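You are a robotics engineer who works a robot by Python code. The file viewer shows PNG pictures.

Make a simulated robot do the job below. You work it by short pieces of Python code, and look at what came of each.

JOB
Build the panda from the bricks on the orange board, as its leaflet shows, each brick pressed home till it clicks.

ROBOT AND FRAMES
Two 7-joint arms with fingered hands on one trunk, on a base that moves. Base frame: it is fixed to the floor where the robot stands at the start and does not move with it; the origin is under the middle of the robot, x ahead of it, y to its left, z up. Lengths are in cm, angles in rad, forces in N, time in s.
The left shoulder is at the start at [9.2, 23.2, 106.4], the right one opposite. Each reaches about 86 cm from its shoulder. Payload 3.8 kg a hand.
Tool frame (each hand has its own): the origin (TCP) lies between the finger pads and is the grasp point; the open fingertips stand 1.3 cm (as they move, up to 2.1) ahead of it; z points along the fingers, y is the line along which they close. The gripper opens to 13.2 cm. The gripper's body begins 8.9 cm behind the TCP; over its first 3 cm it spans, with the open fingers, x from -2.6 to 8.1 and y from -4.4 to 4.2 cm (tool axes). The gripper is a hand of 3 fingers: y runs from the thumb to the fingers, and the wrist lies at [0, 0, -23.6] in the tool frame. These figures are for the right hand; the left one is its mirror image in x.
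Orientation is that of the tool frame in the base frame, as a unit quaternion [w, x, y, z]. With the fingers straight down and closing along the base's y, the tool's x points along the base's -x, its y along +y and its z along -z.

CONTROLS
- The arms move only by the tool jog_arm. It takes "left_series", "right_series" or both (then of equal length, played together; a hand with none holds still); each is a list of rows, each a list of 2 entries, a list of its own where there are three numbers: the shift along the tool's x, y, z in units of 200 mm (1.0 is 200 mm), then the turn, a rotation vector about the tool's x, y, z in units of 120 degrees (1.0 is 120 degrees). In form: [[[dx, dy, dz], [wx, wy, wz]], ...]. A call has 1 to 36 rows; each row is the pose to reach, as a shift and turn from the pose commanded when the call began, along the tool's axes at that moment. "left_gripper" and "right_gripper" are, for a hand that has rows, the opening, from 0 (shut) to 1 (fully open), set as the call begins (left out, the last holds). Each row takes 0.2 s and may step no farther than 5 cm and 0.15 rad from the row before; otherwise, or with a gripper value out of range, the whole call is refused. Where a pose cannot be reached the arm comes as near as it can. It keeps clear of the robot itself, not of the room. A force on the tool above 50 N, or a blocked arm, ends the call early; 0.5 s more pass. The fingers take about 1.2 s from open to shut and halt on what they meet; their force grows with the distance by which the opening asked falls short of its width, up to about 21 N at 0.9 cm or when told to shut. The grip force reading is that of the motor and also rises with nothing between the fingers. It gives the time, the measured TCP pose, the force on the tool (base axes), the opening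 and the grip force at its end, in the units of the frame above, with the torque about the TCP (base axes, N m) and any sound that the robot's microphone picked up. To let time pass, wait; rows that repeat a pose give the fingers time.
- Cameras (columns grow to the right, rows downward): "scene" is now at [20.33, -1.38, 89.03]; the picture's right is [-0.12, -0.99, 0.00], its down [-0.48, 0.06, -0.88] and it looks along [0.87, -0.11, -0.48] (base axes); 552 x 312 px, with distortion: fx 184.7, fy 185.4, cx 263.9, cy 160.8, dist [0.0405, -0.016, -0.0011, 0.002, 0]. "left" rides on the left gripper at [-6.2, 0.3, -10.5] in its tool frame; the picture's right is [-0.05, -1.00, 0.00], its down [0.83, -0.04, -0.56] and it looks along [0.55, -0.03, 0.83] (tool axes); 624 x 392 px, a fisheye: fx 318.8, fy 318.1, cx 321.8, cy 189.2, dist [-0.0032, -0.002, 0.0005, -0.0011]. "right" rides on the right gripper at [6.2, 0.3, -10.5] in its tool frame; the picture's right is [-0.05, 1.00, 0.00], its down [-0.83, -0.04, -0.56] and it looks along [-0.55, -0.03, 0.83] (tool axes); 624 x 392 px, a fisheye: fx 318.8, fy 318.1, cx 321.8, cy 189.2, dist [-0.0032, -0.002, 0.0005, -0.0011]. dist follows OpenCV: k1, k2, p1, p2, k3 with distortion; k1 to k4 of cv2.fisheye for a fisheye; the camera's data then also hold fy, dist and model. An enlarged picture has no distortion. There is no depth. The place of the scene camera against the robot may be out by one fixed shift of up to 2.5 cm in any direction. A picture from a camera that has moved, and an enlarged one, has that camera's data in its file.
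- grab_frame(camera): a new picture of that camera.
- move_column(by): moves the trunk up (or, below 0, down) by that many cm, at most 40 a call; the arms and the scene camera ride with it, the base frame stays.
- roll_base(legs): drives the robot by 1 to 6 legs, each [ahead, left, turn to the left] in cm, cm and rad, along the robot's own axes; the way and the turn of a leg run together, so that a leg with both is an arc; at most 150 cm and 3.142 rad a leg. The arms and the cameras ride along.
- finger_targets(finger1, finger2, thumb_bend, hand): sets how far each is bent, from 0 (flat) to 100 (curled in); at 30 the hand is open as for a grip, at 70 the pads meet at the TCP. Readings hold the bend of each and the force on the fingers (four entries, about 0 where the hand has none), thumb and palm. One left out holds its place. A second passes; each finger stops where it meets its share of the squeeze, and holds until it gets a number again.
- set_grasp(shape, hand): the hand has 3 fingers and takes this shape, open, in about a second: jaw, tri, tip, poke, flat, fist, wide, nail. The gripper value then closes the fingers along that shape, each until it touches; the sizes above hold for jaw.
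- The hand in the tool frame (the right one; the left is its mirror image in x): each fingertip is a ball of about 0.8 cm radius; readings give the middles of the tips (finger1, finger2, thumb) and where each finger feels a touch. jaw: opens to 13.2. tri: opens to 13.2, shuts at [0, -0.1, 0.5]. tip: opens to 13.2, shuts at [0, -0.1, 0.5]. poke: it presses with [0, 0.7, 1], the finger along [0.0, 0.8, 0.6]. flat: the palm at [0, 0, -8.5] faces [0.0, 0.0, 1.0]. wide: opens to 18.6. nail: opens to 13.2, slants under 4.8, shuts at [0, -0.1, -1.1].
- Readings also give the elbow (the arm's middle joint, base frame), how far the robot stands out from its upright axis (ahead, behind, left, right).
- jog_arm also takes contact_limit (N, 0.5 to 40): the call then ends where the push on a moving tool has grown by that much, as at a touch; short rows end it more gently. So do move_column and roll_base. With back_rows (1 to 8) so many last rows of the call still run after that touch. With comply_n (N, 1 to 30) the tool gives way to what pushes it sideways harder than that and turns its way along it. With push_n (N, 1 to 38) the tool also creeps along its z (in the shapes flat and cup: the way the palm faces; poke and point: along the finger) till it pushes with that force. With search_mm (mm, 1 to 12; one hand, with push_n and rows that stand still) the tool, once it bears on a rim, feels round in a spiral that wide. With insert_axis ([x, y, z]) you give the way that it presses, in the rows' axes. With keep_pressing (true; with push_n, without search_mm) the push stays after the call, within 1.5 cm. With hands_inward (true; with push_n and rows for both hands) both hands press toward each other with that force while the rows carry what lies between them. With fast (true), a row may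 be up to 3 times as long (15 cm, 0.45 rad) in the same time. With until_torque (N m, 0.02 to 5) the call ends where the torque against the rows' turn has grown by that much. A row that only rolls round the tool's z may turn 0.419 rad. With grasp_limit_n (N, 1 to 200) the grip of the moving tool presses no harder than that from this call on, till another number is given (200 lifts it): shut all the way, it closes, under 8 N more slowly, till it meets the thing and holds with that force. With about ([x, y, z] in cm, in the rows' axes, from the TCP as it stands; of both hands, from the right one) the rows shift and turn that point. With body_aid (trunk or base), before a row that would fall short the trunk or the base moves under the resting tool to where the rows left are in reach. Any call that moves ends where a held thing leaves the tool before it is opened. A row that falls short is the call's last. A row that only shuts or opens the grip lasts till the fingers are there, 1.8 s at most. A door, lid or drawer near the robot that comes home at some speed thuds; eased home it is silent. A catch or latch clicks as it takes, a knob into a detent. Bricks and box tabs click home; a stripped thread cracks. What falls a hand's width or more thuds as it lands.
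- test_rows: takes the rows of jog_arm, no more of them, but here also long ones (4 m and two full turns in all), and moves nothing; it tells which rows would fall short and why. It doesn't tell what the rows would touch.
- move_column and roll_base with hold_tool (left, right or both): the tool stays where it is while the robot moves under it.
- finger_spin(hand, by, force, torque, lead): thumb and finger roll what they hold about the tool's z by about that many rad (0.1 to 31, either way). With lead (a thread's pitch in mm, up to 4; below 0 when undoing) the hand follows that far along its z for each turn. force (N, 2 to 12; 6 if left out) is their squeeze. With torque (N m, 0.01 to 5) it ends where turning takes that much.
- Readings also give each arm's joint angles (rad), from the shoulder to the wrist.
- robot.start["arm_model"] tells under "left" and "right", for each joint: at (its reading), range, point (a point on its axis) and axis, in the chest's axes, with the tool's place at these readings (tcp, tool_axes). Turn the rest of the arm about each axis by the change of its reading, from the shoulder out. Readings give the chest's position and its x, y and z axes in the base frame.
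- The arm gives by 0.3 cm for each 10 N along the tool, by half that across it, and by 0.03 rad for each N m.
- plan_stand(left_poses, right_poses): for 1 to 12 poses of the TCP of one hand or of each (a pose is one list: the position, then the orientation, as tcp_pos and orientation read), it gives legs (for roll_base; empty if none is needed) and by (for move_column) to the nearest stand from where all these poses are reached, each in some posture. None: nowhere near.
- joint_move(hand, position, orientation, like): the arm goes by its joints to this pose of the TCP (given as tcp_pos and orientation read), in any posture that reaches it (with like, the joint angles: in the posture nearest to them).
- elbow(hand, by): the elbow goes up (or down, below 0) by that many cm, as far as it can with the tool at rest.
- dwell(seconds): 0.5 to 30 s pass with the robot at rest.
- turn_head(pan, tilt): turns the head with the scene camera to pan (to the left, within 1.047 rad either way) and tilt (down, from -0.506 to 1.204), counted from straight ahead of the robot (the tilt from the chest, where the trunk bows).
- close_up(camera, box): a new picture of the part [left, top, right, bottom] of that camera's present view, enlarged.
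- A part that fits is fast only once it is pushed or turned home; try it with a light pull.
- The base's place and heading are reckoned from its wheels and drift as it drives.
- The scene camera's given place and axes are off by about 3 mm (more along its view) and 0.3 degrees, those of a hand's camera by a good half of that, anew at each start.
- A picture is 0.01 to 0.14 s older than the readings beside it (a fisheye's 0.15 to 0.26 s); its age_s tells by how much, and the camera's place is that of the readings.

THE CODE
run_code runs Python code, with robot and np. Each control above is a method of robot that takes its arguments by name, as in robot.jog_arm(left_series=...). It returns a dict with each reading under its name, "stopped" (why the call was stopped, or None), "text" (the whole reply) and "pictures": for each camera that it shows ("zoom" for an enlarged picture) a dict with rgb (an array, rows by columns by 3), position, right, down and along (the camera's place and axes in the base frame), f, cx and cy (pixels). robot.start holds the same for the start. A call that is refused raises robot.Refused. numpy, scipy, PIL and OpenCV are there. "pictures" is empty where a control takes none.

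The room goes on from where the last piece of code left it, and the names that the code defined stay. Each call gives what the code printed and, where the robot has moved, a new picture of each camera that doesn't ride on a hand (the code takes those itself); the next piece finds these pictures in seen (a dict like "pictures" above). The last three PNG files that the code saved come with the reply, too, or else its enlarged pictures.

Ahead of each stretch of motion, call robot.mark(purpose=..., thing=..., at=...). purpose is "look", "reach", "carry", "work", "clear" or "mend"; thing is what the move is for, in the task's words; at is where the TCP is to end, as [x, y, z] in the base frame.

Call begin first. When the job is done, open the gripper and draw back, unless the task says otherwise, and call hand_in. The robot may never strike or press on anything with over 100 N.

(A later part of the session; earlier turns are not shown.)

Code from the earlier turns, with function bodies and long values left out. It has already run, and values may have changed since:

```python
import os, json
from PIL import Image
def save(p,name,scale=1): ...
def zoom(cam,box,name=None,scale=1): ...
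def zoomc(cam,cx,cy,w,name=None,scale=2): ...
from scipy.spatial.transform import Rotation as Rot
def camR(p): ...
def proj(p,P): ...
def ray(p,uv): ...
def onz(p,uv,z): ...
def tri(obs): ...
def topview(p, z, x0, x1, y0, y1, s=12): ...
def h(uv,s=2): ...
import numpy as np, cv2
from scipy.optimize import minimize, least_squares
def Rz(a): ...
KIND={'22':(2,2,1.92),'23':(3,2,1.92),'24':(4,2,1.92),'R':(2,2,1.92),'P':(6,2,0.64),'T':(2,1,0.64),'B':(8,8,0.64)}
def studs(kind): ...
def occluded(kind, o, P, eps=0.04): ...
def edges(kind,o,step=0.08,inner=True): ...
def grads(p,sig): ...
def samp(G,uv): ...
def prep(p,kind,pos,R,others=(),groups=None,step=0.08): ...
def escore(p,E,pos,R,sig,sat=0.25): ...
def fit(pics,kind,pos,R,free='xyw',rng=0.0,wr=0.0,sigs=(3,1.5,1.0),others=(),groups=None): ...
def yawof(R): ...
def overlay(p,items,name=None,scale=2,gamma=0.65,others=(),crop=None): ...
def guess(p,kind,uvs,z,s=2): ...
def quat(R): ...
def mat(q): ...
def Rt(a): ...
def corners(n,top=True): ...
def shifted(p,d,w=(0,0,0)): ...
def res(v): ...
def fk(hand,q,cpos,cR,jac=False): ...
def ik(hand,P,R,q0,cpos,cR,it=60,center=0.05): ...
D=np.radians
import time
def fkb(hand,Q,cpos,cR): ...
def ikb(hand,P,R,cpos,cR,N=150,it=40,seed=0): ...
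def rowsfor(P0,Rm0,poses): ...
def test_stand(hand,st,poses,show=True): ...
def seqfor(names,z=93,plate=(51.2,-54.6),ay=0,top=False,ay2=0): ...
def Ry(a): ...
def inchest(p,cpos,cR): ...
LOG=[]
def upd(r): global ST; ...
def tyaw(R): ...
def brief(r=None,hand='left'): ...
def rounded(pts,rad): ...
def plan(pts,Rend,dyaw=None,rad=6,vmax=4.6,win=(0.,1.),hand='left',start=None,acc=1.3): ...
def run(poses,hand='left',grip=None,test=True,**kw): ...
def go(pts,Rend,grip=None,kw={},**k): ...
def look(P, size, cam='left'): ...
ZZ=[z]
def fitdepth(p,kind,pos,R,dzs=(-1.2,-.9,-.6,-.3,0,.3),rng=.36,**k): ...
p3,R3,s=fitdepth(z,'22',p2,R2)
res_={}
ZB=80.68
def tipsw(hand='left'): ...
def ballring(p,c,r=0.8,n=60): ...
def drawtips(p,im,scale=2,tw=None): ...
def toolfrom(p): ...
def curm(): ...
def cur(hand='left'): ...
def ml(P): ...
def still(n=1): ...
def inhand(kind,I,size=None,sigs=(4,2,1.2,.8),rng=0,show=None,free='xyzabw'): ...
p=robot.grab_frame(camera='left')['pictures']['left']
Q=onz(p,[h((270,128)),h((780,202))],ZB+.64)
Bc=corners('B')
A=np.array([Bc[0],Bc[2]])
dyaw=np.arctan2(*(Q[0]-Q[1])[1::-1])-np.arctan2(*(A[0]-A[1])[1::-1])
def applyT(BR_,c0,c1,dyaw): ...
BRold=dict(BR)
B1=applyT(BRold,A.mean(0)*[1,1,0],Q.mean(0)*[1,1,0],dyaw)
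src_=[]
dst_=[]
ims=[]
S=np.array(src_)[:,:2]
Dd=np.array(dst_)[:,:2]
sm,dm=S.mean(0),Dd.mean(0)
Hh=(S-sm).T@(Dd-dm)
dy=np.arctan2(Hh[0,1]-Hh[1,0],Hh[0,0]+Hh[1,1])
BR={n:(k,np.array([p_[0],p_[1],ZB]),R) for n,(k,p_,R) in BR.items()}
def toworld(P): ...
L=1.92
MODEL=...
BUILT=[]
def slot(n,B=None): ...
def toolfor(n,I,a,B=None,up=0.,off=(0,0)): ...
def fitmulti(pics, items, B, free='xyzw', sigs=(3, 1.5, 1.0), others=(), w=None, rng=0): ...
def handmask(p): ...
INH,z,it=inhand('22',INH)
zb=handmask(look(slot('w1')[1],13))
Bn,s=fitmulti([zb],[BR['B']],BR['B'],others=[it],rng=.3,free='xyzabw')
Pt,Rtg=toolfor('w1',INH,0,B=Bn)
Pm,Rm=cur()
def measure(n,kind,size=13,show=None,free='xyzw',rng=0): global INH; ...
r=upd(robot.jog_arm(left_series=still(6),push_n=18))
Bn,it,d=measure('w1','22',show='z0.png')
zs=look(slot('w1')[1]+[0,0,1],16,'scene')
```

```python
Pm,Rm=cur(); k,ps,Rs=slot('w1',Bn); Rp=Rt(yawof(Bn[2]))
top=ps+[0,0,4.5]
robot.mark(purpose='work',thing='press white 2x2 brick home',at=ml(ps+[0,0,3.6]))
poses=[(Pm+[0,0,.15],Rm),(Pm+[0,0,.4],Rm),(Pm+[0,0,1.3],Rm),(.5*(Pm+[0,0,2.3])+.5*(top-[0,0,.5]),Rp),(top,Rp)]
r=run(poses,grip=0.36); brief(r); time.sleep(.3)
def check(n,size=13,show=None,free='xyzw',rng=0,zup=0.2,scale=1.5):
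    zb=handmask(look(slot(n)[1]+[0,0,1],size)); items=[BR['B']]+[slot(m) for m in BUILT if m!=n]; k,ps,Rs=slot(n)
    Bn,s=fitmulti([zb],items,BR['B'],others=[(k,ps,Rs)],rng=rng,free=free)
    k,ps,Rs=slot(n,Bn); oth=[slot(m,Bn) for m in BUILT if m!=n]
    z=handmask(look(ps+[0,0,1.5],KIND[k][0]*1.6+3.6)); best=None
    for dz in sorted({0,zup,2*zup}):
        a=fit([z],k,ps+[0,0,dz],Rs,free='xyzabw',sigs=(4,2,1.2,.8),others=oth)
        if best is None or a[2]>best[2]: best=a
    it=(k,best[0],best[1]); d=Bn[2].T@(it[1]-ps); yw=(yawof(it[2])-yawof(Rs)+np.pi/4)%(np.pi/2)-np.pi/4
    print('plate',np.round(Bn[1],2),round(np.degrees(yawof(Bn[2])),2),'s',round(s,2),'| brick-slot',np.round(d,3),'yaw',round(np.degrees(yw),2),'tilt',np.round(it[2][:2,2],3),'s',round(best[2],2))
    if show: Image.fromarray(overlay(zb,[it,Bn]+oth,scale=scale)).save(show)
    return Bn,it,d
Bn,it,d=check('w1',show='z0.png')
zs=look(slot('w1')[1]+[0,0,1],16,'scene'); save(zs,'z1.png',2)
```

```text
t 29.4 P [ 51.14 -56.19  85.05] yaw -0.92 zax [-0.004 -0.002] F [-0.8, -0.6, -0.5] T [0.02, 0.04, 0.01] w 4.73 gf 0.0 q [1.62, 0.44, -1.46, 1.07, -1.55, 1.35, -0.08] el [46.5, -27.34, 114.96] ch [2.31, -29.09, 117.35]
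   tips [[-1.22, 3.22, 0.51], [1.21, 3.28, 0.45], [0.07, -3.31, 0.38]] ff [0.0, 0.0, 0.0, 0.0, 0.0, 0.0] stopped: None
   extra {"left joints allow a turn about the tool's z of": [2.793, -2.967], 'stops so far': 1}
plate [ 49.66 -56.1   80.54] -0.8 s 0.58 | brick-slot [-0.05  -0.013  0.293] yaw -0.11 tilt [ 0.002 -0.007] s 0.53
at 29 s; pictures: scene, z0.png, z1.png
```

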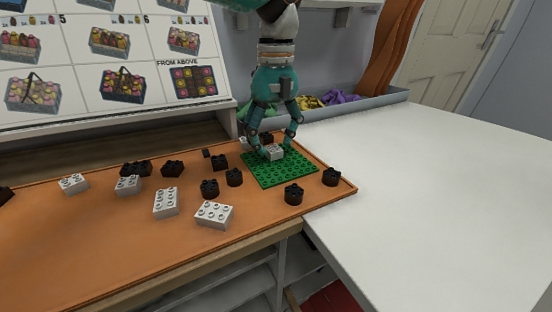

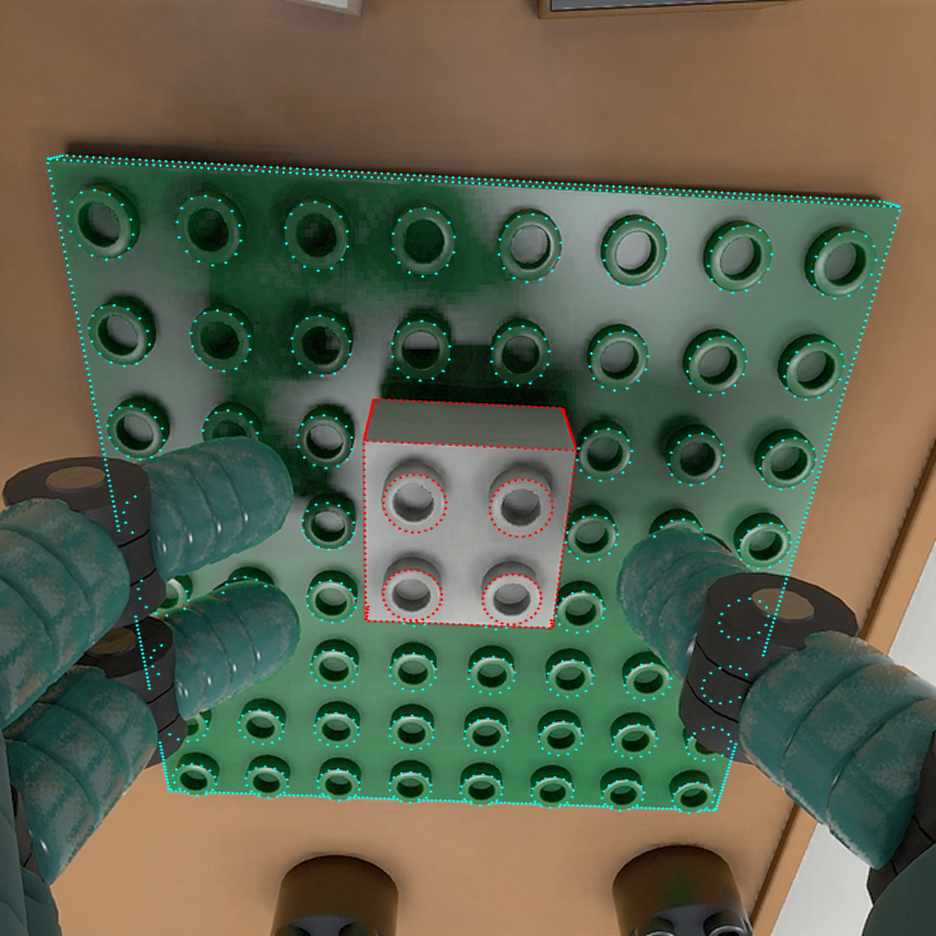

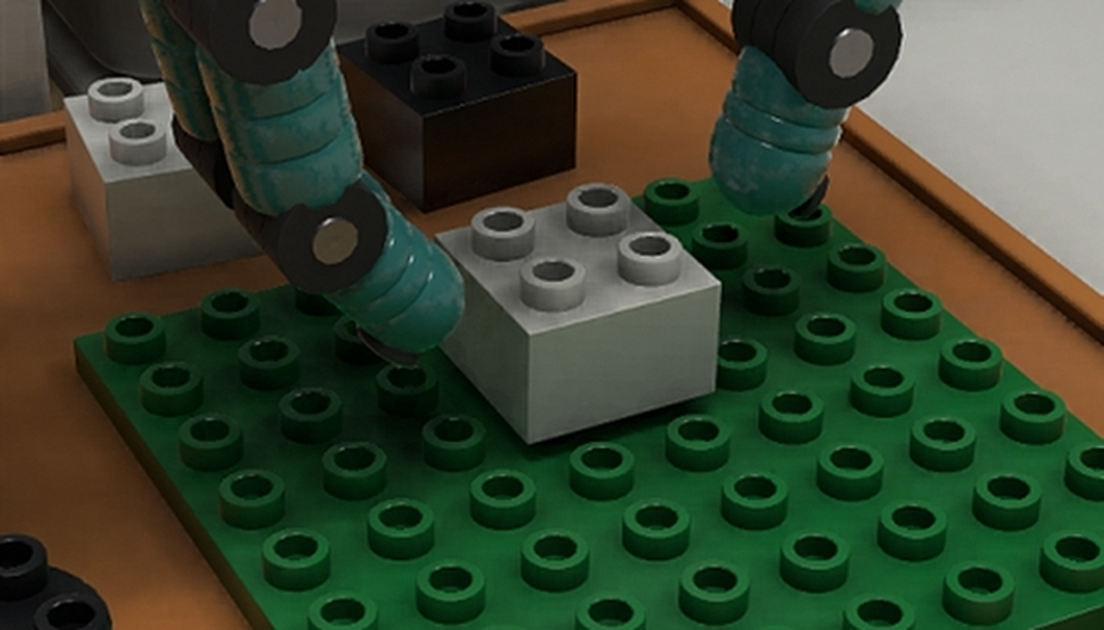

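```python
Pm,Rm=cur(); k,ps,Rs=slot('w1',Bn); top=ps+[0,0,4.6]; print(top-Pm)
r=run([(top,Rp),(top,Rp)],grip=0.0); brief(r)
r=upd(robot.jog_arm(left_series=still(6),push_n=25)); brief(r); time.sleep(.3)
zb=look(slot('w1')[1]+[0,0,1],10); save(zb,'z0.png',1.5)
zs=look(slot('w1')[1]+[0,0,1],16,'scene'); save(zs,'z1.png',2)
```

```text
[ 0.08242184 -0.10174096  0.85665467]
t 30.3 P [ 51.04 -56.11  85.85] yaw -0.92 zax [-0.004 -0.002] F [-0.6, 0.6, 1.3] T [-0.06, 0.0, -0.01] w 2.94 gf 0.1 q [1.63, 0.45, -1.45, 1.07, -1.54, 1.36, -0.08] el [46.61, -27.28, 115.65] ch [2.32, -29.09, 117.35]
   tips [[-1.19, 2.27, 0.58], [1.16, 2.25, 0.52], [0.0, -2.27, 0.43]] ff [0.0, 0.1, 0.0, 0.0, 0.1, 0.1] stopped: None
   extra {"left joints allow a turn about the tool's z of": [2.793, -2.967], 'stops so far': 1}
t 32.0 P [ 51.23 -56.15  84.38] yaw -0.69 zax [ 0.01 -0.  ] F [-1.4, 8.6, 25.7] T [0.31, -0.31, 0.09] w 1.46 gf 0.0 q [1.61, 0.43, -1.46, 1.05, -1.57, 1.34, -0.08] el [46.13, -27.42, 114.64] ch [2.2, -29.04, 117.51]
   tips [[-1.17, 0.62, 0.26], [1.19, 1.79, 0.56], [0.02, -1.49, 0.4]] ff [25.5, 0.0, 0.0, 0.0, 0.2, 0.1] stopped: None
   extra {'left_mean force': [0.01, 3.44, 13.83], 'left_touch': [[-1.13, 0.62, 0.73], None, None], 'right_mean force': [-0.12, 0.07, -0.05], "left joints allow a turn about the tool's z of": [2.793, -2.967], 'stops so far': 1}
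at 32 s; pictures: scene, z0.png, z1.png
```

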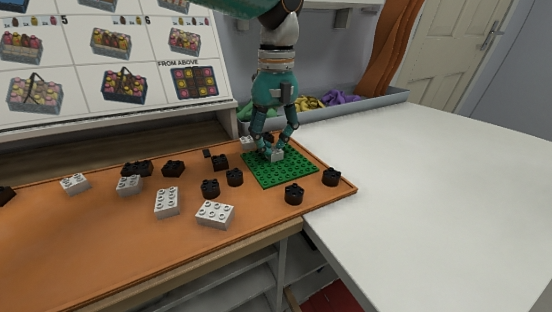

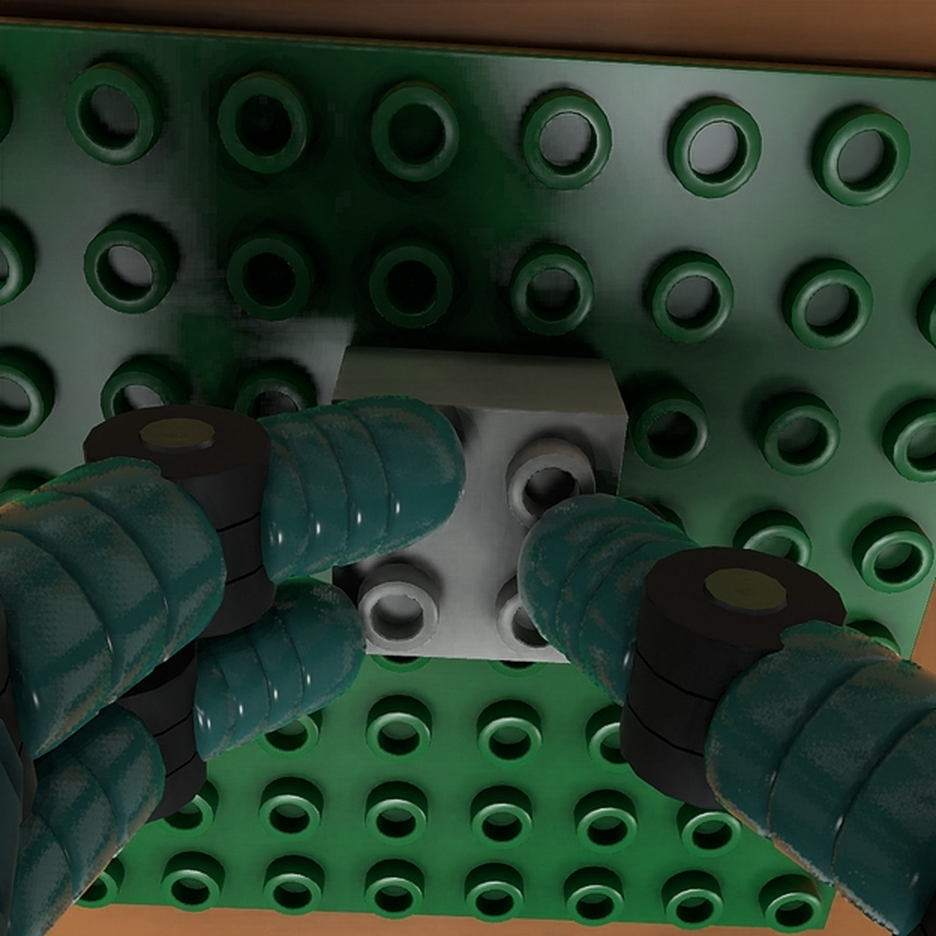

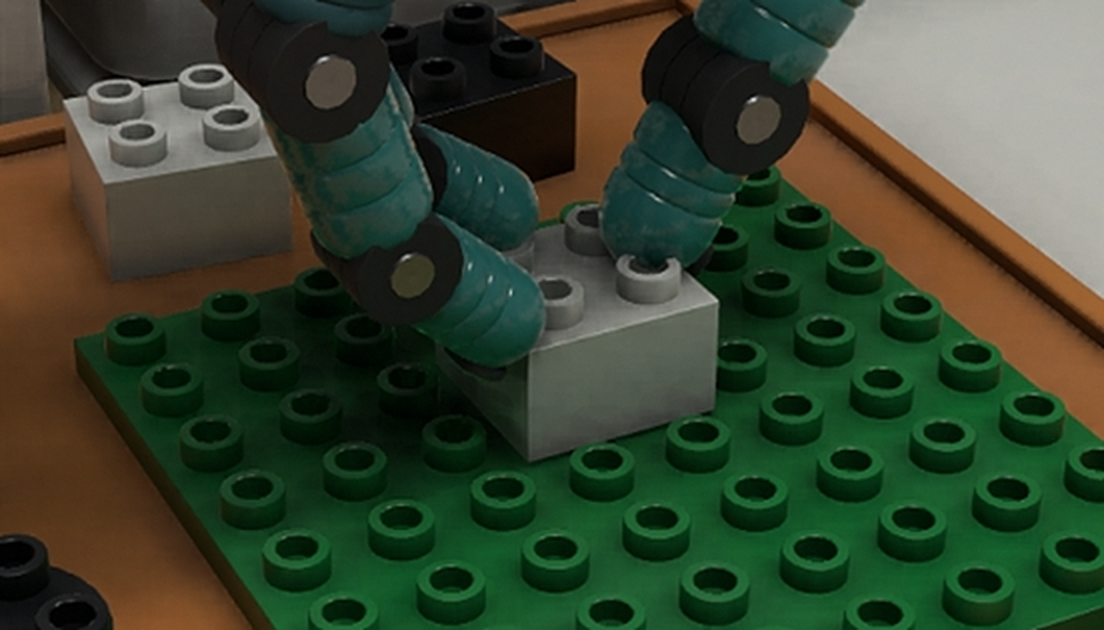

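```python
print(r['text'])
Bn,it,d=check('w1',zup=0.1,show='z0.png')
zs=look(slot('w1')[1]+[0,0,.6],8,'scene'); save(zs,'z1.png',2)
```

```text
time_s: 32.0
left_tcp_pos: [51.23, -56.15, 84.38]
left_orientation: [0.005, 0.006, 1.0, 0.0]
left_contact_force: [-1.4, 8.6, 25.7]
left_mean force: [0.01, 3.44, 13.83]
left_wrist_torque: [0.31, -0.31, 0.09]
left_width: 1.46
left_grip_force: 0.0
left_shape: jaw
left_bend: [71.0, 64.0, 65.0]
left_finger forces: [25.5, 0.0, 0.0, 0.0, 0.2, 0.1]
left_fingertips: [[-1.17, 0.62, 0.26], [1.19, 1.79, 0.56], [0.02, -1.49, 0.4]]
left_touch: [[-1.13, 0.62, 0.73], -, -]
left_joint angles: [1.609, 0.429, -1.464, 1.049, -1.567, 1.34, -0.08]
left_elbow: [46.13, -27.42, 114.64]
right_tcp_pos: [12.96, -72.11, 118.55]
right_orientation: [0.001, 0.272, 0.962, -0.002]
right_contact_force: [-0.1, -0.8, 0.3]
right_mean force: [-0.12, 0.07, -0.05]
right_wrist_torque: [-0.03, -0.02, 0.02]
right_width: 13.18
right_grip_force: 0.1
right_shape: jaw
right_bend: [30.0, 30.0, 30.0]
right_finger forces: [0.0, 0.0, 0.0, 0.0, 0.0, 0.0]
right_fingertips: [[1.23, 7.36, 0.46], [-1.22, 7.38, 0.48], [-0.1, -7.55, 0.37]]
right_joint angles: [0.147, 2.309, 0.464, 1.969, 2.389, -1.587, -0.93]
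right_elbow: [-16.92, -72.53, 139.4]
left joints allow a turn about the tool's z of: [2.793, -2.967]
trunk travel left (down, up): [-47.0, 1.2]
robot x, y, heading: [3.12, -29.19, -0.552]
stands out: [62.8, 28.0, 31.9, 55.1]
chest position: [2.2, -29.04, 117.51]
chest axes: [[0.8369, -0.5183, -0.1762], [0.5264, 0.8502, -0.0005], [0.1501, -0.0924, 0.9844]]
head pan, tilt: [0.101, 0.6]
stops so far: 1
plate [ 49.52 -56.18  80.78] -0.68 s 0.6 | brick-slot [-0.051 -0.004 -0.025] yaw -0.27 tilt [ 0.029 -0.009] s 0.53
at 32 s; pictures: z0.png, z1.png
```

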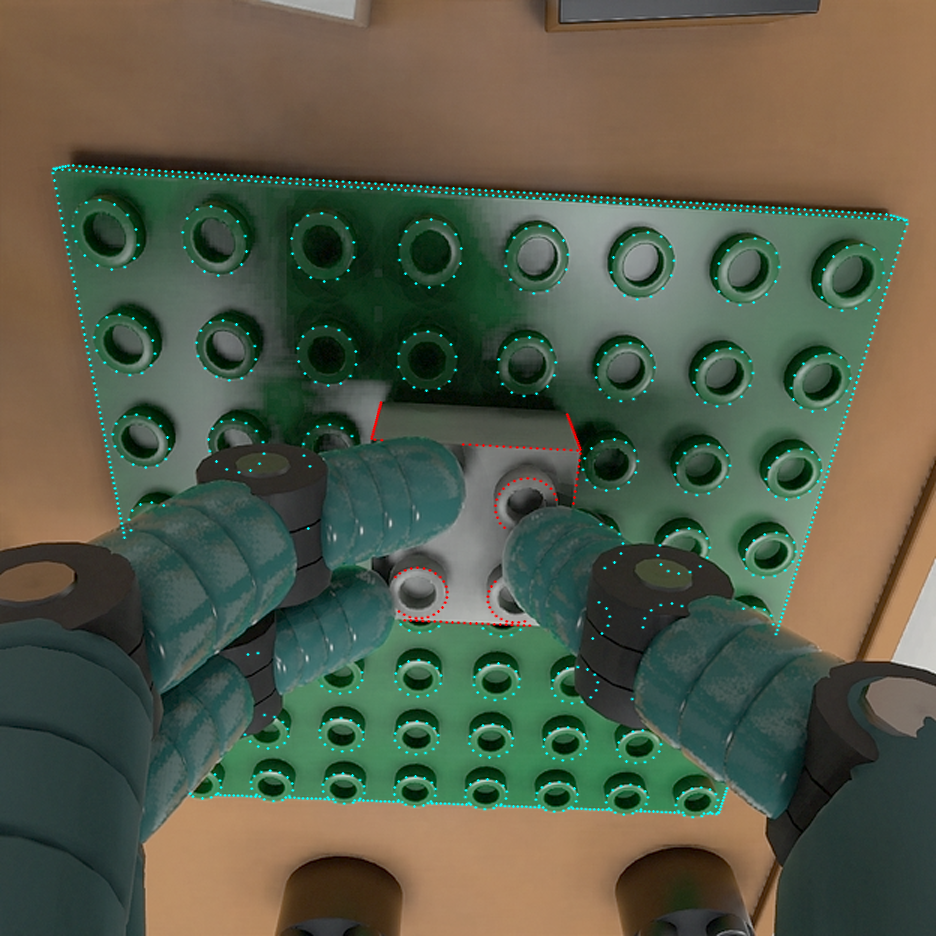

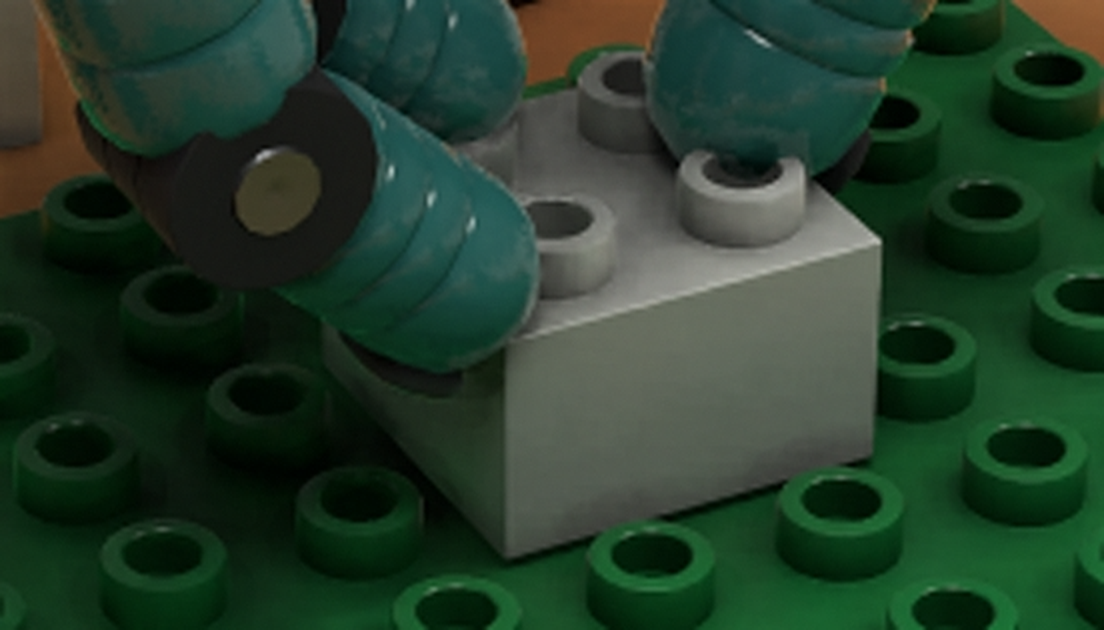

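```python
Pm,Rm=cur()
r=run([(Pm+[0,0,.8],Rm),(Pm+[0,0,1.5],Rm),(Pm+[0,0,1.5],Rm),(Pm+[0,0,1.5],Rm)],grip=0.0); brief(r); time.sleep(.3)
Bn,it,d=check('w1',zup=0.1); Pm,Rm=cur(); print('tool over slot',Pm-slot('w1',Bn)[1])
zs=look(slot('w1')[1]+[0,0,.6],8,'scene'); save(zs,'z0.png',2)
```

```text
t 33.3 P [ 51.31 -56.25  84.9 ] yaw -0.92 zax [-0.    -0.002] F [-0.3, 0.1, 0.1] T [-0.02, -0.01, 0.0] w 0.31 gf 20.8 q [1.61, 0.44, -1.46, 1.06, -1.56, 1.35, -0.08] el [46.34, -27.48, 115.04] ch [2.37, -29.12, 117.41]
   tips [[-1.15, -0.59, -0.14], [1.26, 0.27, 0.04], [-0.03, 0.2, -0.43]] ff [0.0, 0.0, 0.1, 0.0, 0.0, 0.0] stopped: None
   extra {'left_mean force': [-0.36, -0.05, 1.06], 'right_mean force': [0.04, 0.11, -0.18], "left joints allow a turn about the tool's z of": [2.793, -2.967], 'heard': 'click, pop', 'stops so far': 1}
plate [ 49.65 -56.35  80.76] 0.92 s 0.57 | brick-slot [-0.039 -0.     0.011] yaw 0.16 tilt [-0.001 -0.052] s 0.42
tool over slot [0.05292999 0.07838927 3.47102981]
at 33 s; pictures: scene, z0.png
```

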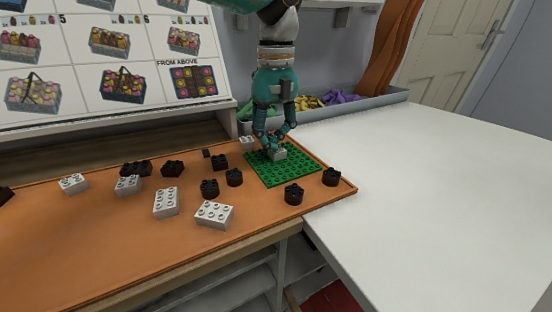

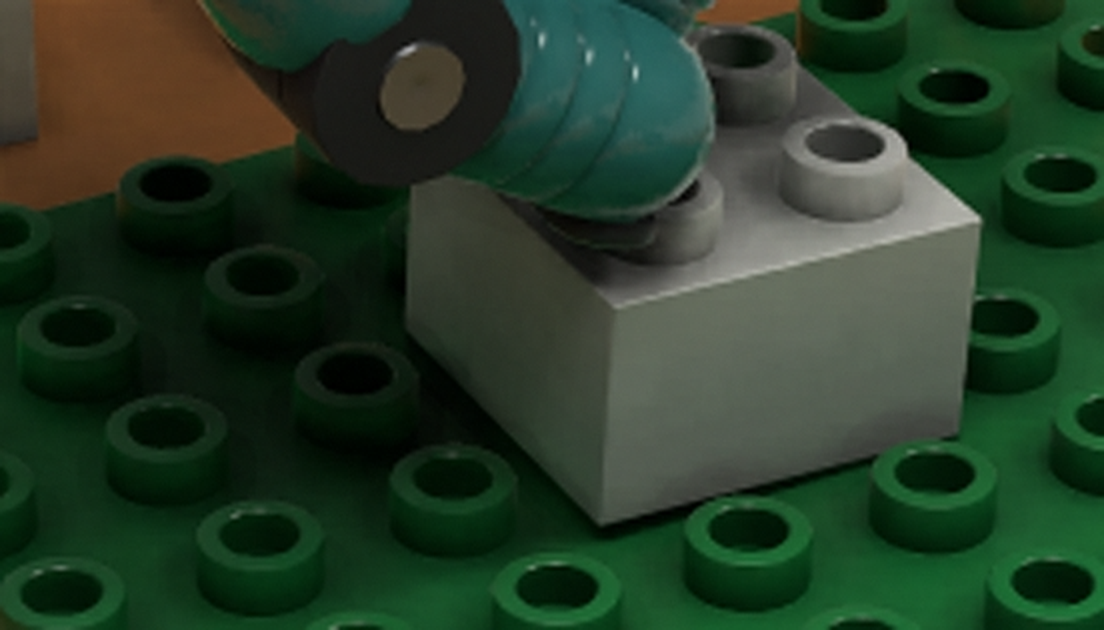

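```python
robot.mark(purpose='mend',thing='press white 2x2 brick home again',at=ml(slot('w1',Bn)[1]+[0,0,3.5]))
BR['B']=('B',Bn[1],Bn[2])
Pm,Rm=cur()
r=run([(Pm+[0,0,.7],Rm),(Pm+[0,0,.9],Rm),(Pm+[0,0,.9],Rm)],grip=0.03); brief(r); time.sleep(.3)
# stud shape from the earlier close pictures
zc=[(ZZ[0],'22',p3,R3),(res_['W24a'][0],'24',res_['W24a'][1][0],res_['W24a'][1][1])]
for SH in (0.32,0.36,0.40,0.44,0.48):
    print(SH,[round(fit([p_],k_,a_,b_,free='xyzw',sigs=(1.2,.8))[2],3) for p_,k_,a_,b_ in zc], round(fitmulti([zb],[BR['B']],('B',np.array([49.52,-56.18,80.78]),Rz(D(-.68))),sigs=(1.5,.8))[1],3))
SH=0.45
Bn,it,d=check('w1',zup=0.1,show='z0.png',rng=.3); Pm,Rm=cur(); print('tool over slot',Pm-slot('w1',Bn)[1])
```

```text
t 34.1 P [ 51.28 -56.33  85.8 ] yaw -0.92 zax [-0.    -0.002] F [-0.2, 0.5, -0.5] T [0.03, -0.05, -0.05] w 0.48 gf 0.1 q [1.63, 0.44, -1.45, 1.07, -1.55, 1.36, -0.08] el [46.54, -27.64, 115.19] ch [2.36, -29.13, 117.41]
   tips [[-1.29, 0.86, 0.51], [1.19, 1.01, 0.52], [0.05, -1.12, 0.37]] ff [0.1, 0.0, 0.0, 0.0, 0.1, 0.0] stopped: None
   extra {"left joints allow a turn about the tool's z of": [2.793, -2.967], 'stops so far': 1}
0.32 [np.float64(0.488), np.float64(0.423)] 0.398
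0.36 [np.float64(0.504), np.float64(0.414)] 0.425
0.4 [np.float64(0.525), np.float64(0.512)] 0.446
0.44 [np.float64(0.538), np.float64(0.545)] 0.456
0.48 [np.float64(0.533), np.float64(0.516)] 0.444
plate [ 49.55 -56.94  81.  ] 0.34 s 0.59 | brick-slot [-0.039  0.006  0.031] yaw -0.07 tilt [ 0.005 -0.046] s 0.45
tool over slot [0.01922987 0.72915658 4.19276111]
at 34 s; pictures: scene, z0.png
```

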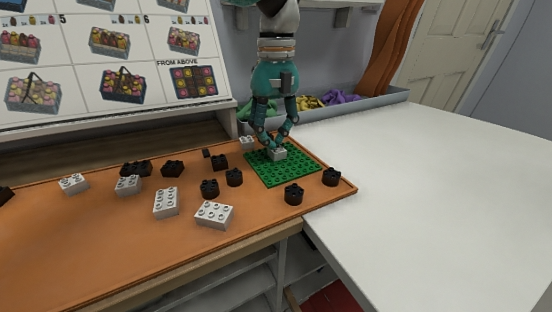

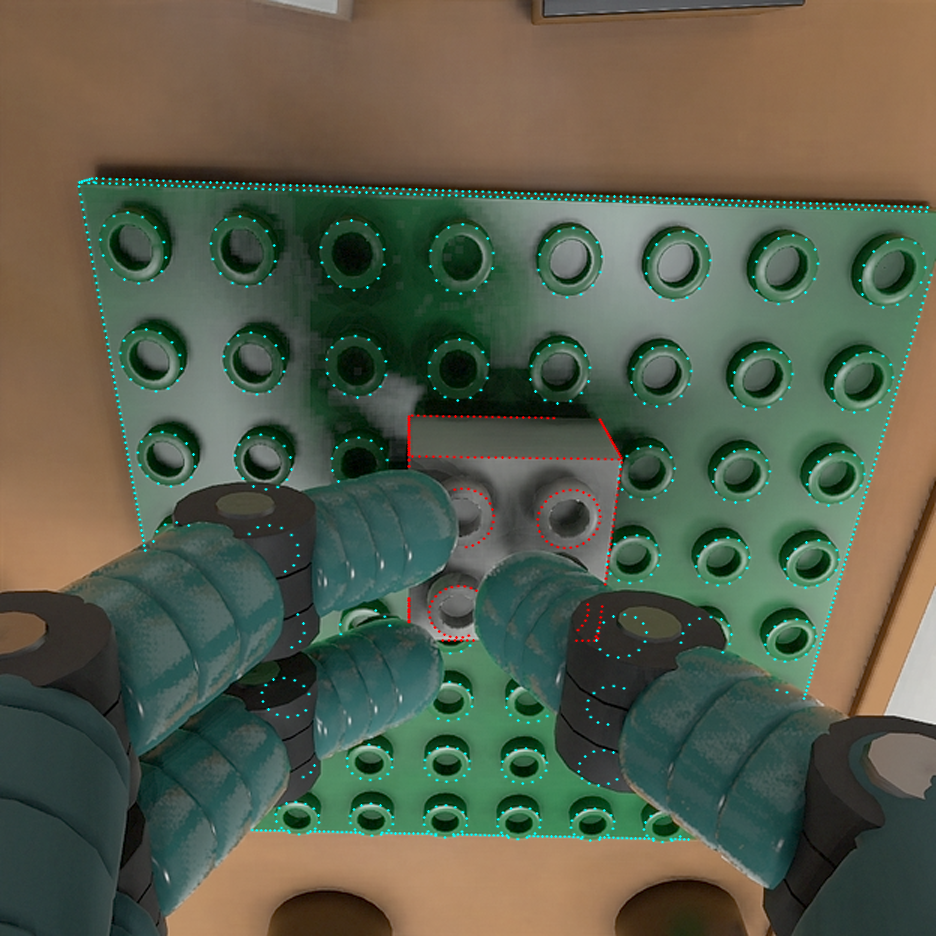

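```python
BR['B']=('B',Bn[1],Bn[2]); k,ps,Rs=slot('w1'); Rp=Rt(yawof(Bn[2]))
r=run([(ps+[0,0,4.2],Rp),(ps+[0,0,4.1],Rp)]); 
r=upd(robot.jog_arm(left_series=still(6),push_n=24)); brief(r); time.sleep(.3)
Bn,it,d=check('w1',zup=0.1,show='z0.png',rng=.2)
zs=look(slot('w1')[1]+[0,0,.6],8,'scene'); save(zs,'z1.png',1.6)
```

```text
t 36.3 P [ 51.11 -57.36  84.7 ] yaw 0.23 zax [ 0.002 -0.012] F [1.3, -6.8, 13.3] T [-0.11, 0.01, 0.01] w 0.58 gf 6.0 q [1.61, 0.4, -1.46, 1.01, -1.56, 1.34, -0.08] el [45.66, -28.4, 114.78] ch [2.35, -29.15, 117.37]
   tips [[-1.17, 0.38, 0.23], [1.28, 0.46, 0.16], [-0.01, -0.75, 0.26]] ff [2.3, 2.3, 0.0, 0.0, 16.0, 0.0] stopped: None
   extra {'left_mean force': [-0.31, -0.21, 13.61], 'left_touch': [[-0.79, 0.54, 0.69], [0.77, 0.6, 0.79], [0.24, -0.74, 0.94]], 'right_mean force': [0.15, -0.22, -0.16], "left joints allow a turn about the tool's z of": [2.793, -2.967], 'heard': 'click', 'stops so far': 1}
plate [ 49.53 -56.96  80.77] 0.4 s 0.56 | brick-slot [-0.089 -0.005 -0.085] yaw 0.15 tilt [-0.001 -0.003] s 0.49
at 36 s; pictures: scene, z0.png, z1.png
```

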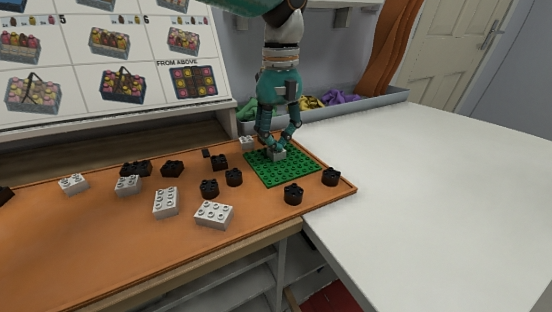

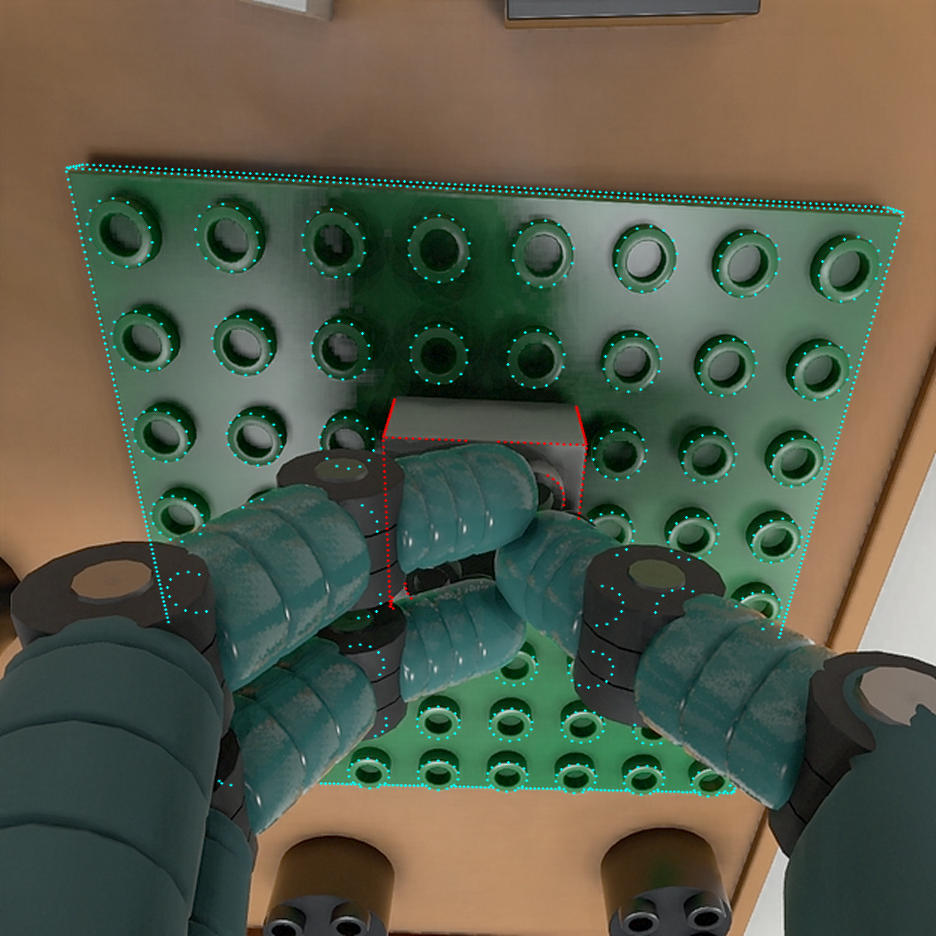

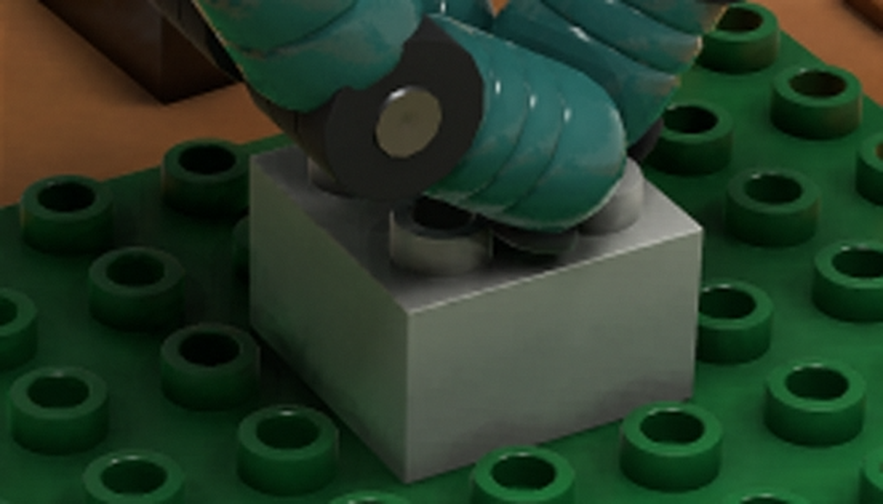

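```python
BUILT=['w1']; BR['B']=('B',np.array([Bn[1][0],Bn[1][1],ZB]),Rz(yawof(Bn[2]))); del BR['W22c']
Pm,Rm=cur()
robot.mark(purpose='clear',thing='white 2x2 brick',at=ml(Pm+[0,0,3]))
r=run([(Pm+[0,0,1.6],Rp),(Pm+[0,0,3.2],Rp)]); brief(r); time.sleep(.3)
Bn,it,d=check('w1',zup=0.1,rng=.5); BR['B']=('B',np.array([Bn[1][0],Bn[1][1],ZB]),Rz(yawof(Bn[2])))
def pickyaw(n,along,near):
    k,pos,R=BR[n]; y=yawof(R)+(np.pi/2 if along else 0); per=np.pi/2 if k in('22','R') else np.pi
    return y+per*np.round((D(near)-y)/per)
if 'heard' not in r and abs(d[2])<.15:
    k,pos,R=BR['K24a']; a=pickyaw('K24a',True,138); Pm,Rm=cur()
    robot.mark(purpose='reach',thing='black 2x4 brick',at=ml(pos+[0,0,2]))
    r=go([[Pm[0],Pm[1],91],[53,-8,92],[pos[0],pos[1],91],[pos[0],pos[1],87.5]],Rt(a),dyaw=a-tyaw(Rm),grip=0.63,rad=[4,25,4],win=(.04,.95))
def locate(n,rng=.6,show=None,size=None,wr=0):
    k,pos,R=BR[n]; time.sleep(.3); z=handmask(look(pos+[0,0,1.2],size or KIND[k][0]*1.6+4.5)); oth=[v for m,v in BR.items() if m not in(n,'B') and np.linalg.norm(v[1]-pos)<9]
    a=fit([z],k,pos,R,rng=rng,wr=wr,sigs=(5,3),others=oth); a=fit([z],k,a[0],a[1],free='xyzw',sigs=(3,1.5,.8),others=oth)
    print(n,np.round(a[0],2),'moved',np.round(a[0]-pos,2),'yaw',round(np.degrees(yawof(a[1])),1),'s',round(a[2],2)); BR[n]=(k,a[0],a[1])
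    if show: Image.fromarray(overlay(z,[BR[n]],scale=1.2)).save(show)
    return a[2]
locate('K24a',show='z0.png')
```

```text
t 37.3 P [ 51.42 -57.25  86.4 ] yaw 0.23 zax [-0.002  0.014] F [-0.4, 0.2, 0.2] T [-0.05, 0.01, -0.01] w 0.32 gf 0.0 q [1.65, 0.4, -1.45, 1.0, -1.54, 1.39, -0.09] el [45.5, -28.63, 115.69] ch [2.45, -29.08, 117.33]
   tips [[-1.19, 0.91, 0.5], [1.27, 1.05, 0.62], [0.07, -1.1, 0.31]] ff [0.1, 0.0, 0.0, 0.1, 0.0, 0.0] stopped: stopped in row 2 (left hand): the held thing left the tool; the commanded pose is now the measured one
   extra {"left joints allow a turn about the tool's z of": [2.793, -3.142], 'stops so far': 1, 'stopped in row 2 (left hand)': 'the held thing left the tool; the commanded pose is now the measured one'}
plate [ 49.68 -56.46  80.75] 0.52 s 0.58 | brick-slot [-0.041 -0.013 -0.076] yaw 0.01 tilt [0.001 0.001] s 0.5
t 43.3 P [44.65 19.85 87.38] yaw 137.8 zax [ 0. -0.] F [0.1, 0.2, -0.3] T [-0.02, 0.01, -0.02] w 8.22 gf 0.0 q [1.27, 2.39, -2.04, 1.89, -1.18, 0.77, 0.87] el [23.4, 18.08, 131.87] ch [2.43, -29.1, 117.31]
   tips [[-1.24, 4.91, 0.6], [1.13, 4.89, 0.52], [0.02, -5.11, 0.42]] ff [0.0, 0.1, 0.0, 0.1, 0.0, 0.0] stopped: None
   extra {"left joints allow a turn about the tool's z of": [3.84, -3.665], 'stops so far': 1}
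K24a [44.38 19.82 80.87] moved [-0.56 -0.21  0.19] yaw -131.8 s 0.6
at 43 s; pictures: scene, z0.png
```

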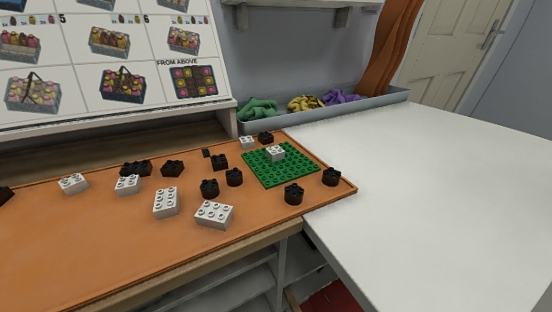

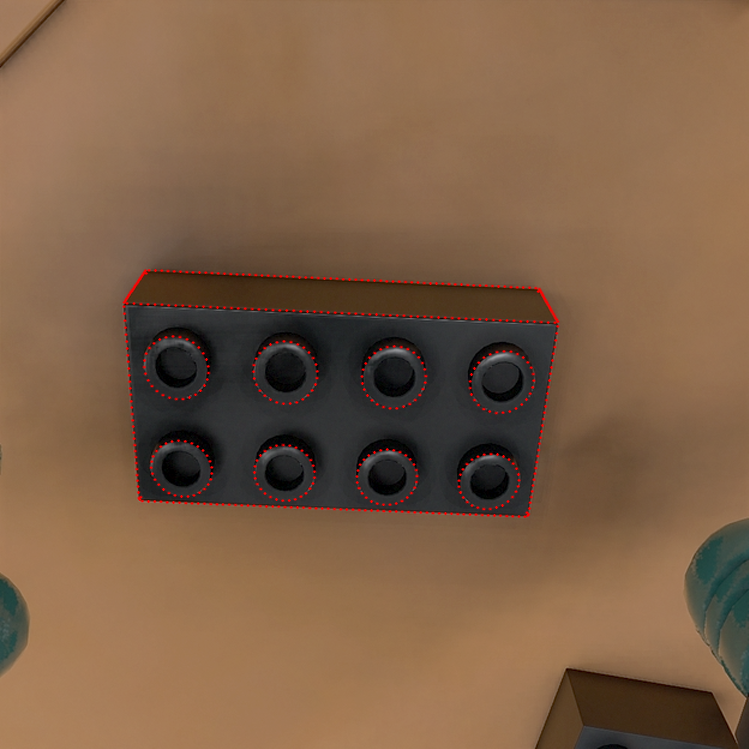

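```python
GAP=0.02
NAME={'24':'2x4 brick','23':'2x3 brick','22':'2x2 brick','R':'round brick','P':'2x6 plate','T':'1x2 tile'}
def label(n): return ('white ' if n[0]=='W' else 'black ')+NAME[BR[n][0]]
def grasp(n,a,off=(0,0),hgt=1.9,force=10):
    global INH,HELD,HLAB
    k,pos,R=BR[n]; Rg=Rt(a); G=pos+[0,0,hgt]+Rg@np.array([off[0],off[1],0]); HLAB=label(n)
    robot.mark(purpose='reach',thing=HLAB,at=ml(G))
    Pm,Rm=cur(); r=run(plan([G+[0,0,2.2],G],Rg,rad=1.5,vmax=2.4,acc=1.,win=(0,.5)))
    if r is None or r['stopped']: 
        if r: brief(r)
        return False
    r=upd(robot.jog_arm(left_series=still(1),left_gripper=0.0,grasp_limit_n=force)); print('grip w',r['left_width'],r['left_grip_force'],r['left_finger forces'],r['left_fingertips'],r['left_contact_force'],r.get('heard'))
    time.sleep(.3); Pm,Rm=cur(); INH=(Rg.T@(pos-G),Rg.T@R); INH,z,it=inhand(k,INH,rng=.24); HELD=k; del BR[n]
    return True
def carry(slotn,a,vias,up=1.6,off=(0,0),rad=None,win=(.06,.92),lift=None,dyaw=None):
    Pt,Rtg=toolfor(slotn,INH,D(a),up=up,off=off); Pm,Rm=cur()
    zt=max(Pt[2]+3,89.5) if lift is None else lift
    robot.mark(purpose='carry',thing=HLAB,at=ml(Pt-[0,0,up]))
    pts=[[Pm[0],Pm[1],max(89.5,min(zt,Pm[2]+12))]]+[[v[0],v[1],zt+.5] for v in vias]+[[Pt[0],Pt[1],zt],Pt]
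    r=go(pts,Rtg,rad=[4]+[25]*len(vias)+[2.5],win=win,dyaw=dyaw); time.sleep(.3); return r
locate('K24a',rng=0)
if grasp('K24a',pickyaw('K24a',True,138)):
    r=carry('legL',90,[(53,-8)],up=2.8,off=(0,.3))
    Bn,it,d=measure('legL','24',show='z0.png',rng=.3,size=15)
```

```text
K24a [44.37 19.83 80.9 ] moved [-0.01  0.01  0.03] yaw -131.9 s 0.6
grip w 5.44 0.1 [0.1, 0.0, 0.0, 0.0, 0.0, 0.1] [[-1.2, 3.43, 0.62], [1.26, 3.48, 0.61], [-0.03, -3.89, 0.52]] [-1.9, -1.7, 12.1] None
in tool [ 0.086 -0.189  1.965] axis [ 0.002  -0.0003] yaw 89.68 s 0.57
t 51.0 P [ 49.55 -52.4   86.08] yaw 90.49 zax [ 0.006 -0.003] F [0.5, -0.6, -1.1] T [-0.02, -0.01, 0.0] w 0.0 gf 10.1 q [1.62, 0.59, -1.46, 1.35, -1.58, 1.35, 1.66] el [48.55, -23.34, 116.46] ch [2.31, -29.17, 117.32]
   tips [[-1.24, 0.44, 0.47], [1.19, 0.43, 0.46], [0.0, -0.69, 0.37]] ff [0.0, 0.0, 0.1, 0.0, 0.0, 0.1] stopped: None
   extra {"left joints allow a turn about the tool's z of": [4.538, -1.396], 'stops so far': 1}
in tool [ 0.187 -0.098  1.885] axis [-0.0457 -0.0825] yaw 89.27 s 0.21
plate [ 49.49 -56.66  80.79] 0.6 s 0.61 | brick-slot [0.169 0.662 2.775] yaw 0.74 tilt [0.078 0.046]
at 51 s; pictures: scene, z0.png
```

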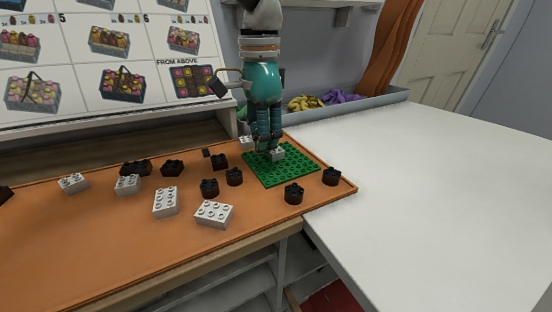

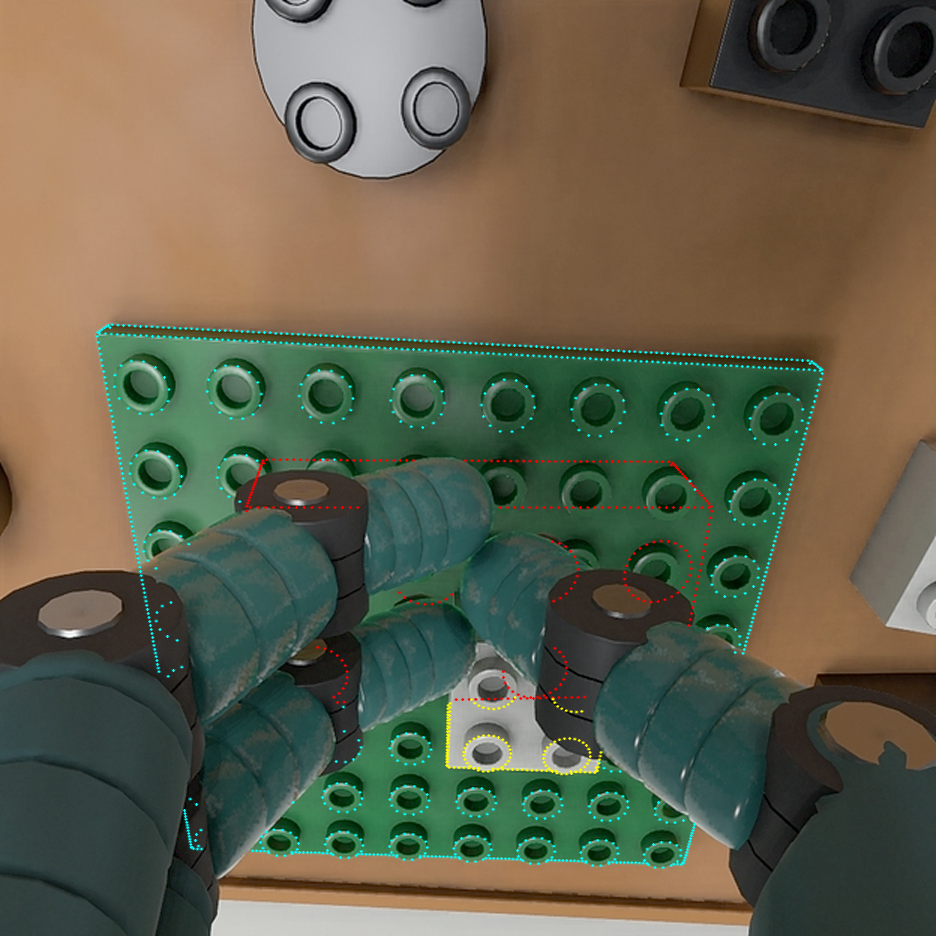

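```python
import glob
fs=sorted(glob.glob('/workdir/runs/start0/*zoom*.png'),key=os.path.getmtime); print(fs[-8:])
for l in LOG[-4:]: print(l['time_s'],l['left_tcp_pos'],l['left_contact_force'],l['left_width'],l['left_grip_force'],l['left_fingertips'],l.get('left_touch'),l.get('heard'),l['stopped'],l['left_bend'])
p=robot.grab_frame(camera='left')['pictures']['left']; save(p,'z0.png',1.5)
```

```text
[]
43.3 [44.65, 19.85, 87.38] [0.1, 0.2, -0.3] 8.22 0.0 [[-1.24, 4.91, 0.6], [1.13, 4.89, 0.52], [0.02, -5.11, 0.42]] None None None [45.0, 45.0, 45.0]
44.6 [44.23, 19.82, 82.68] [0.1, 0.4, 0.2] 8.22 0.0 [[-1.24, 4.91, 0.6], [1.13, 4.89, 0.52], [0.02, -5.11, 0.42]] None None None [45.0, 45.0, 45.0]
46.3 [44.26, 19.79, 82.88] [-1.9, -1.7, 12.1] 5.44 0.1 [[-1.2, 3.43, 0.62], [1.26, 3.48, 0.61], [-0.03, -3.89, 0.52]] None None None [54.0, 54.0, 53.0]
51.0 [49.55, -52.4, 86.08] [0.5, -0.6, -1.1] 0.0 10.1 [[-1.24, 0.44, 0.47], [1.19, 0.43, 0.46], [0.0, -0.69, 0.37]] None None None [71.0, 71.0, 70.0]
at 51 s; pictures: z0.png
```

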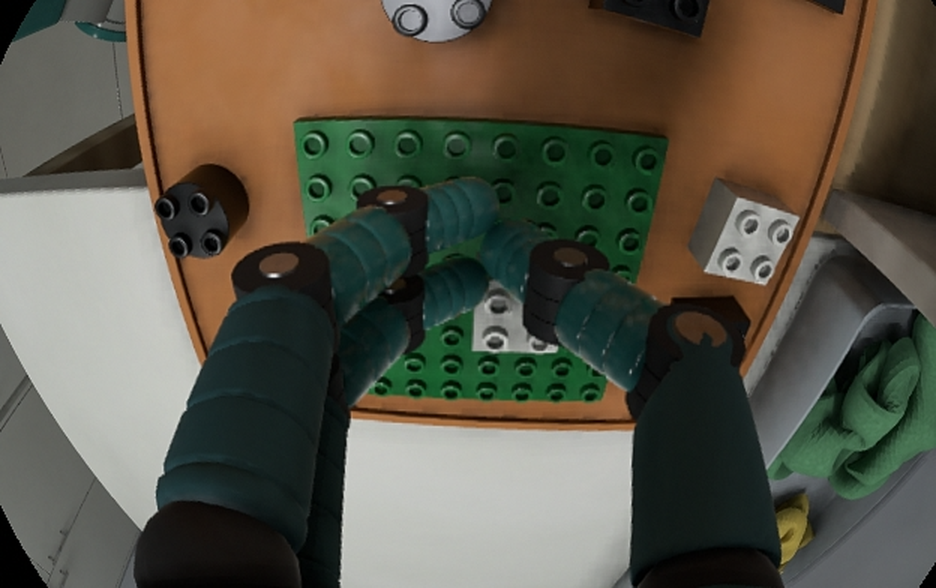

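```python
BR['B']=('B',np.array([Bn[1][0],Bn[1][1],ZB]),Rz(yawof(Bn[2])))
BR['K24a']=('24',np.array([44.37,19.83,ZB]),Rz(D(-131.9)))
def reach(n,a,grip,vias=(),hz=87.5,zt=91,dyaw=None,win=(.04,.95),off=(0,0),purpose='reach'):
    k,pos,R=BR[n]; Pm,Rm=cur(); robot.mark(purpose=purpose,thing=label(n),at=ml(pos+[0,0,2]))
    pos=pos+[off[0],off[1],0]; z0=max(zt,Pm[2]+2.5)
    pts=[[Pm[0],Pm[1],z0]]+[[v[0],v[1],v[2] if len(v)>2 else zt+1] for v in vias]+[[pos[0],pos[1],zt],[pos[0],pos[1],hz]]
    return go(pts,Rt(a),dyaw=dyaw,grip=grip,rad=[4]+[25]*len(vias)+[4],win=win)
r=reach('K24a',pickyaw('K24a',True,138),.63,[(53,-8)],purpose='mend')
locate('K24a',show='z0.png',rng=.8,wr=.14,size=14)
```

```text
t 55.7 P [44.83 19.75 87.24] yaw 138.06 zax [ 0.004 -0.001] F [1.1, 0.3, -0.7] T [0.0, 0.0, -0.02] w 8.12 gf 0.2 q [1.3, 2.4, -2.06, 1.89, -1.2, 0.78, 0.89] el [23.03, 18.38, 131.13] ch [2.36, -29.11, 117.37]
   tips [[-1.19, 4.95, 0.52], [1.14, 5.06, 0.55], [-0.01, -5.08, 0.36]] ff [0.0, 0.0, 0.1, 0.0, 0.1, 0.0] stopped: None
   extra {"left joints allow a turn about the tool's z of": [3.84, -3.665], 'stops so far': 1}
K24a [44.61 20.23 80.66] moved [ 0.24  0.4  -0.02] yaw -133.6 s 0.59
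at 56 s; pictures: scene, z0.png
```

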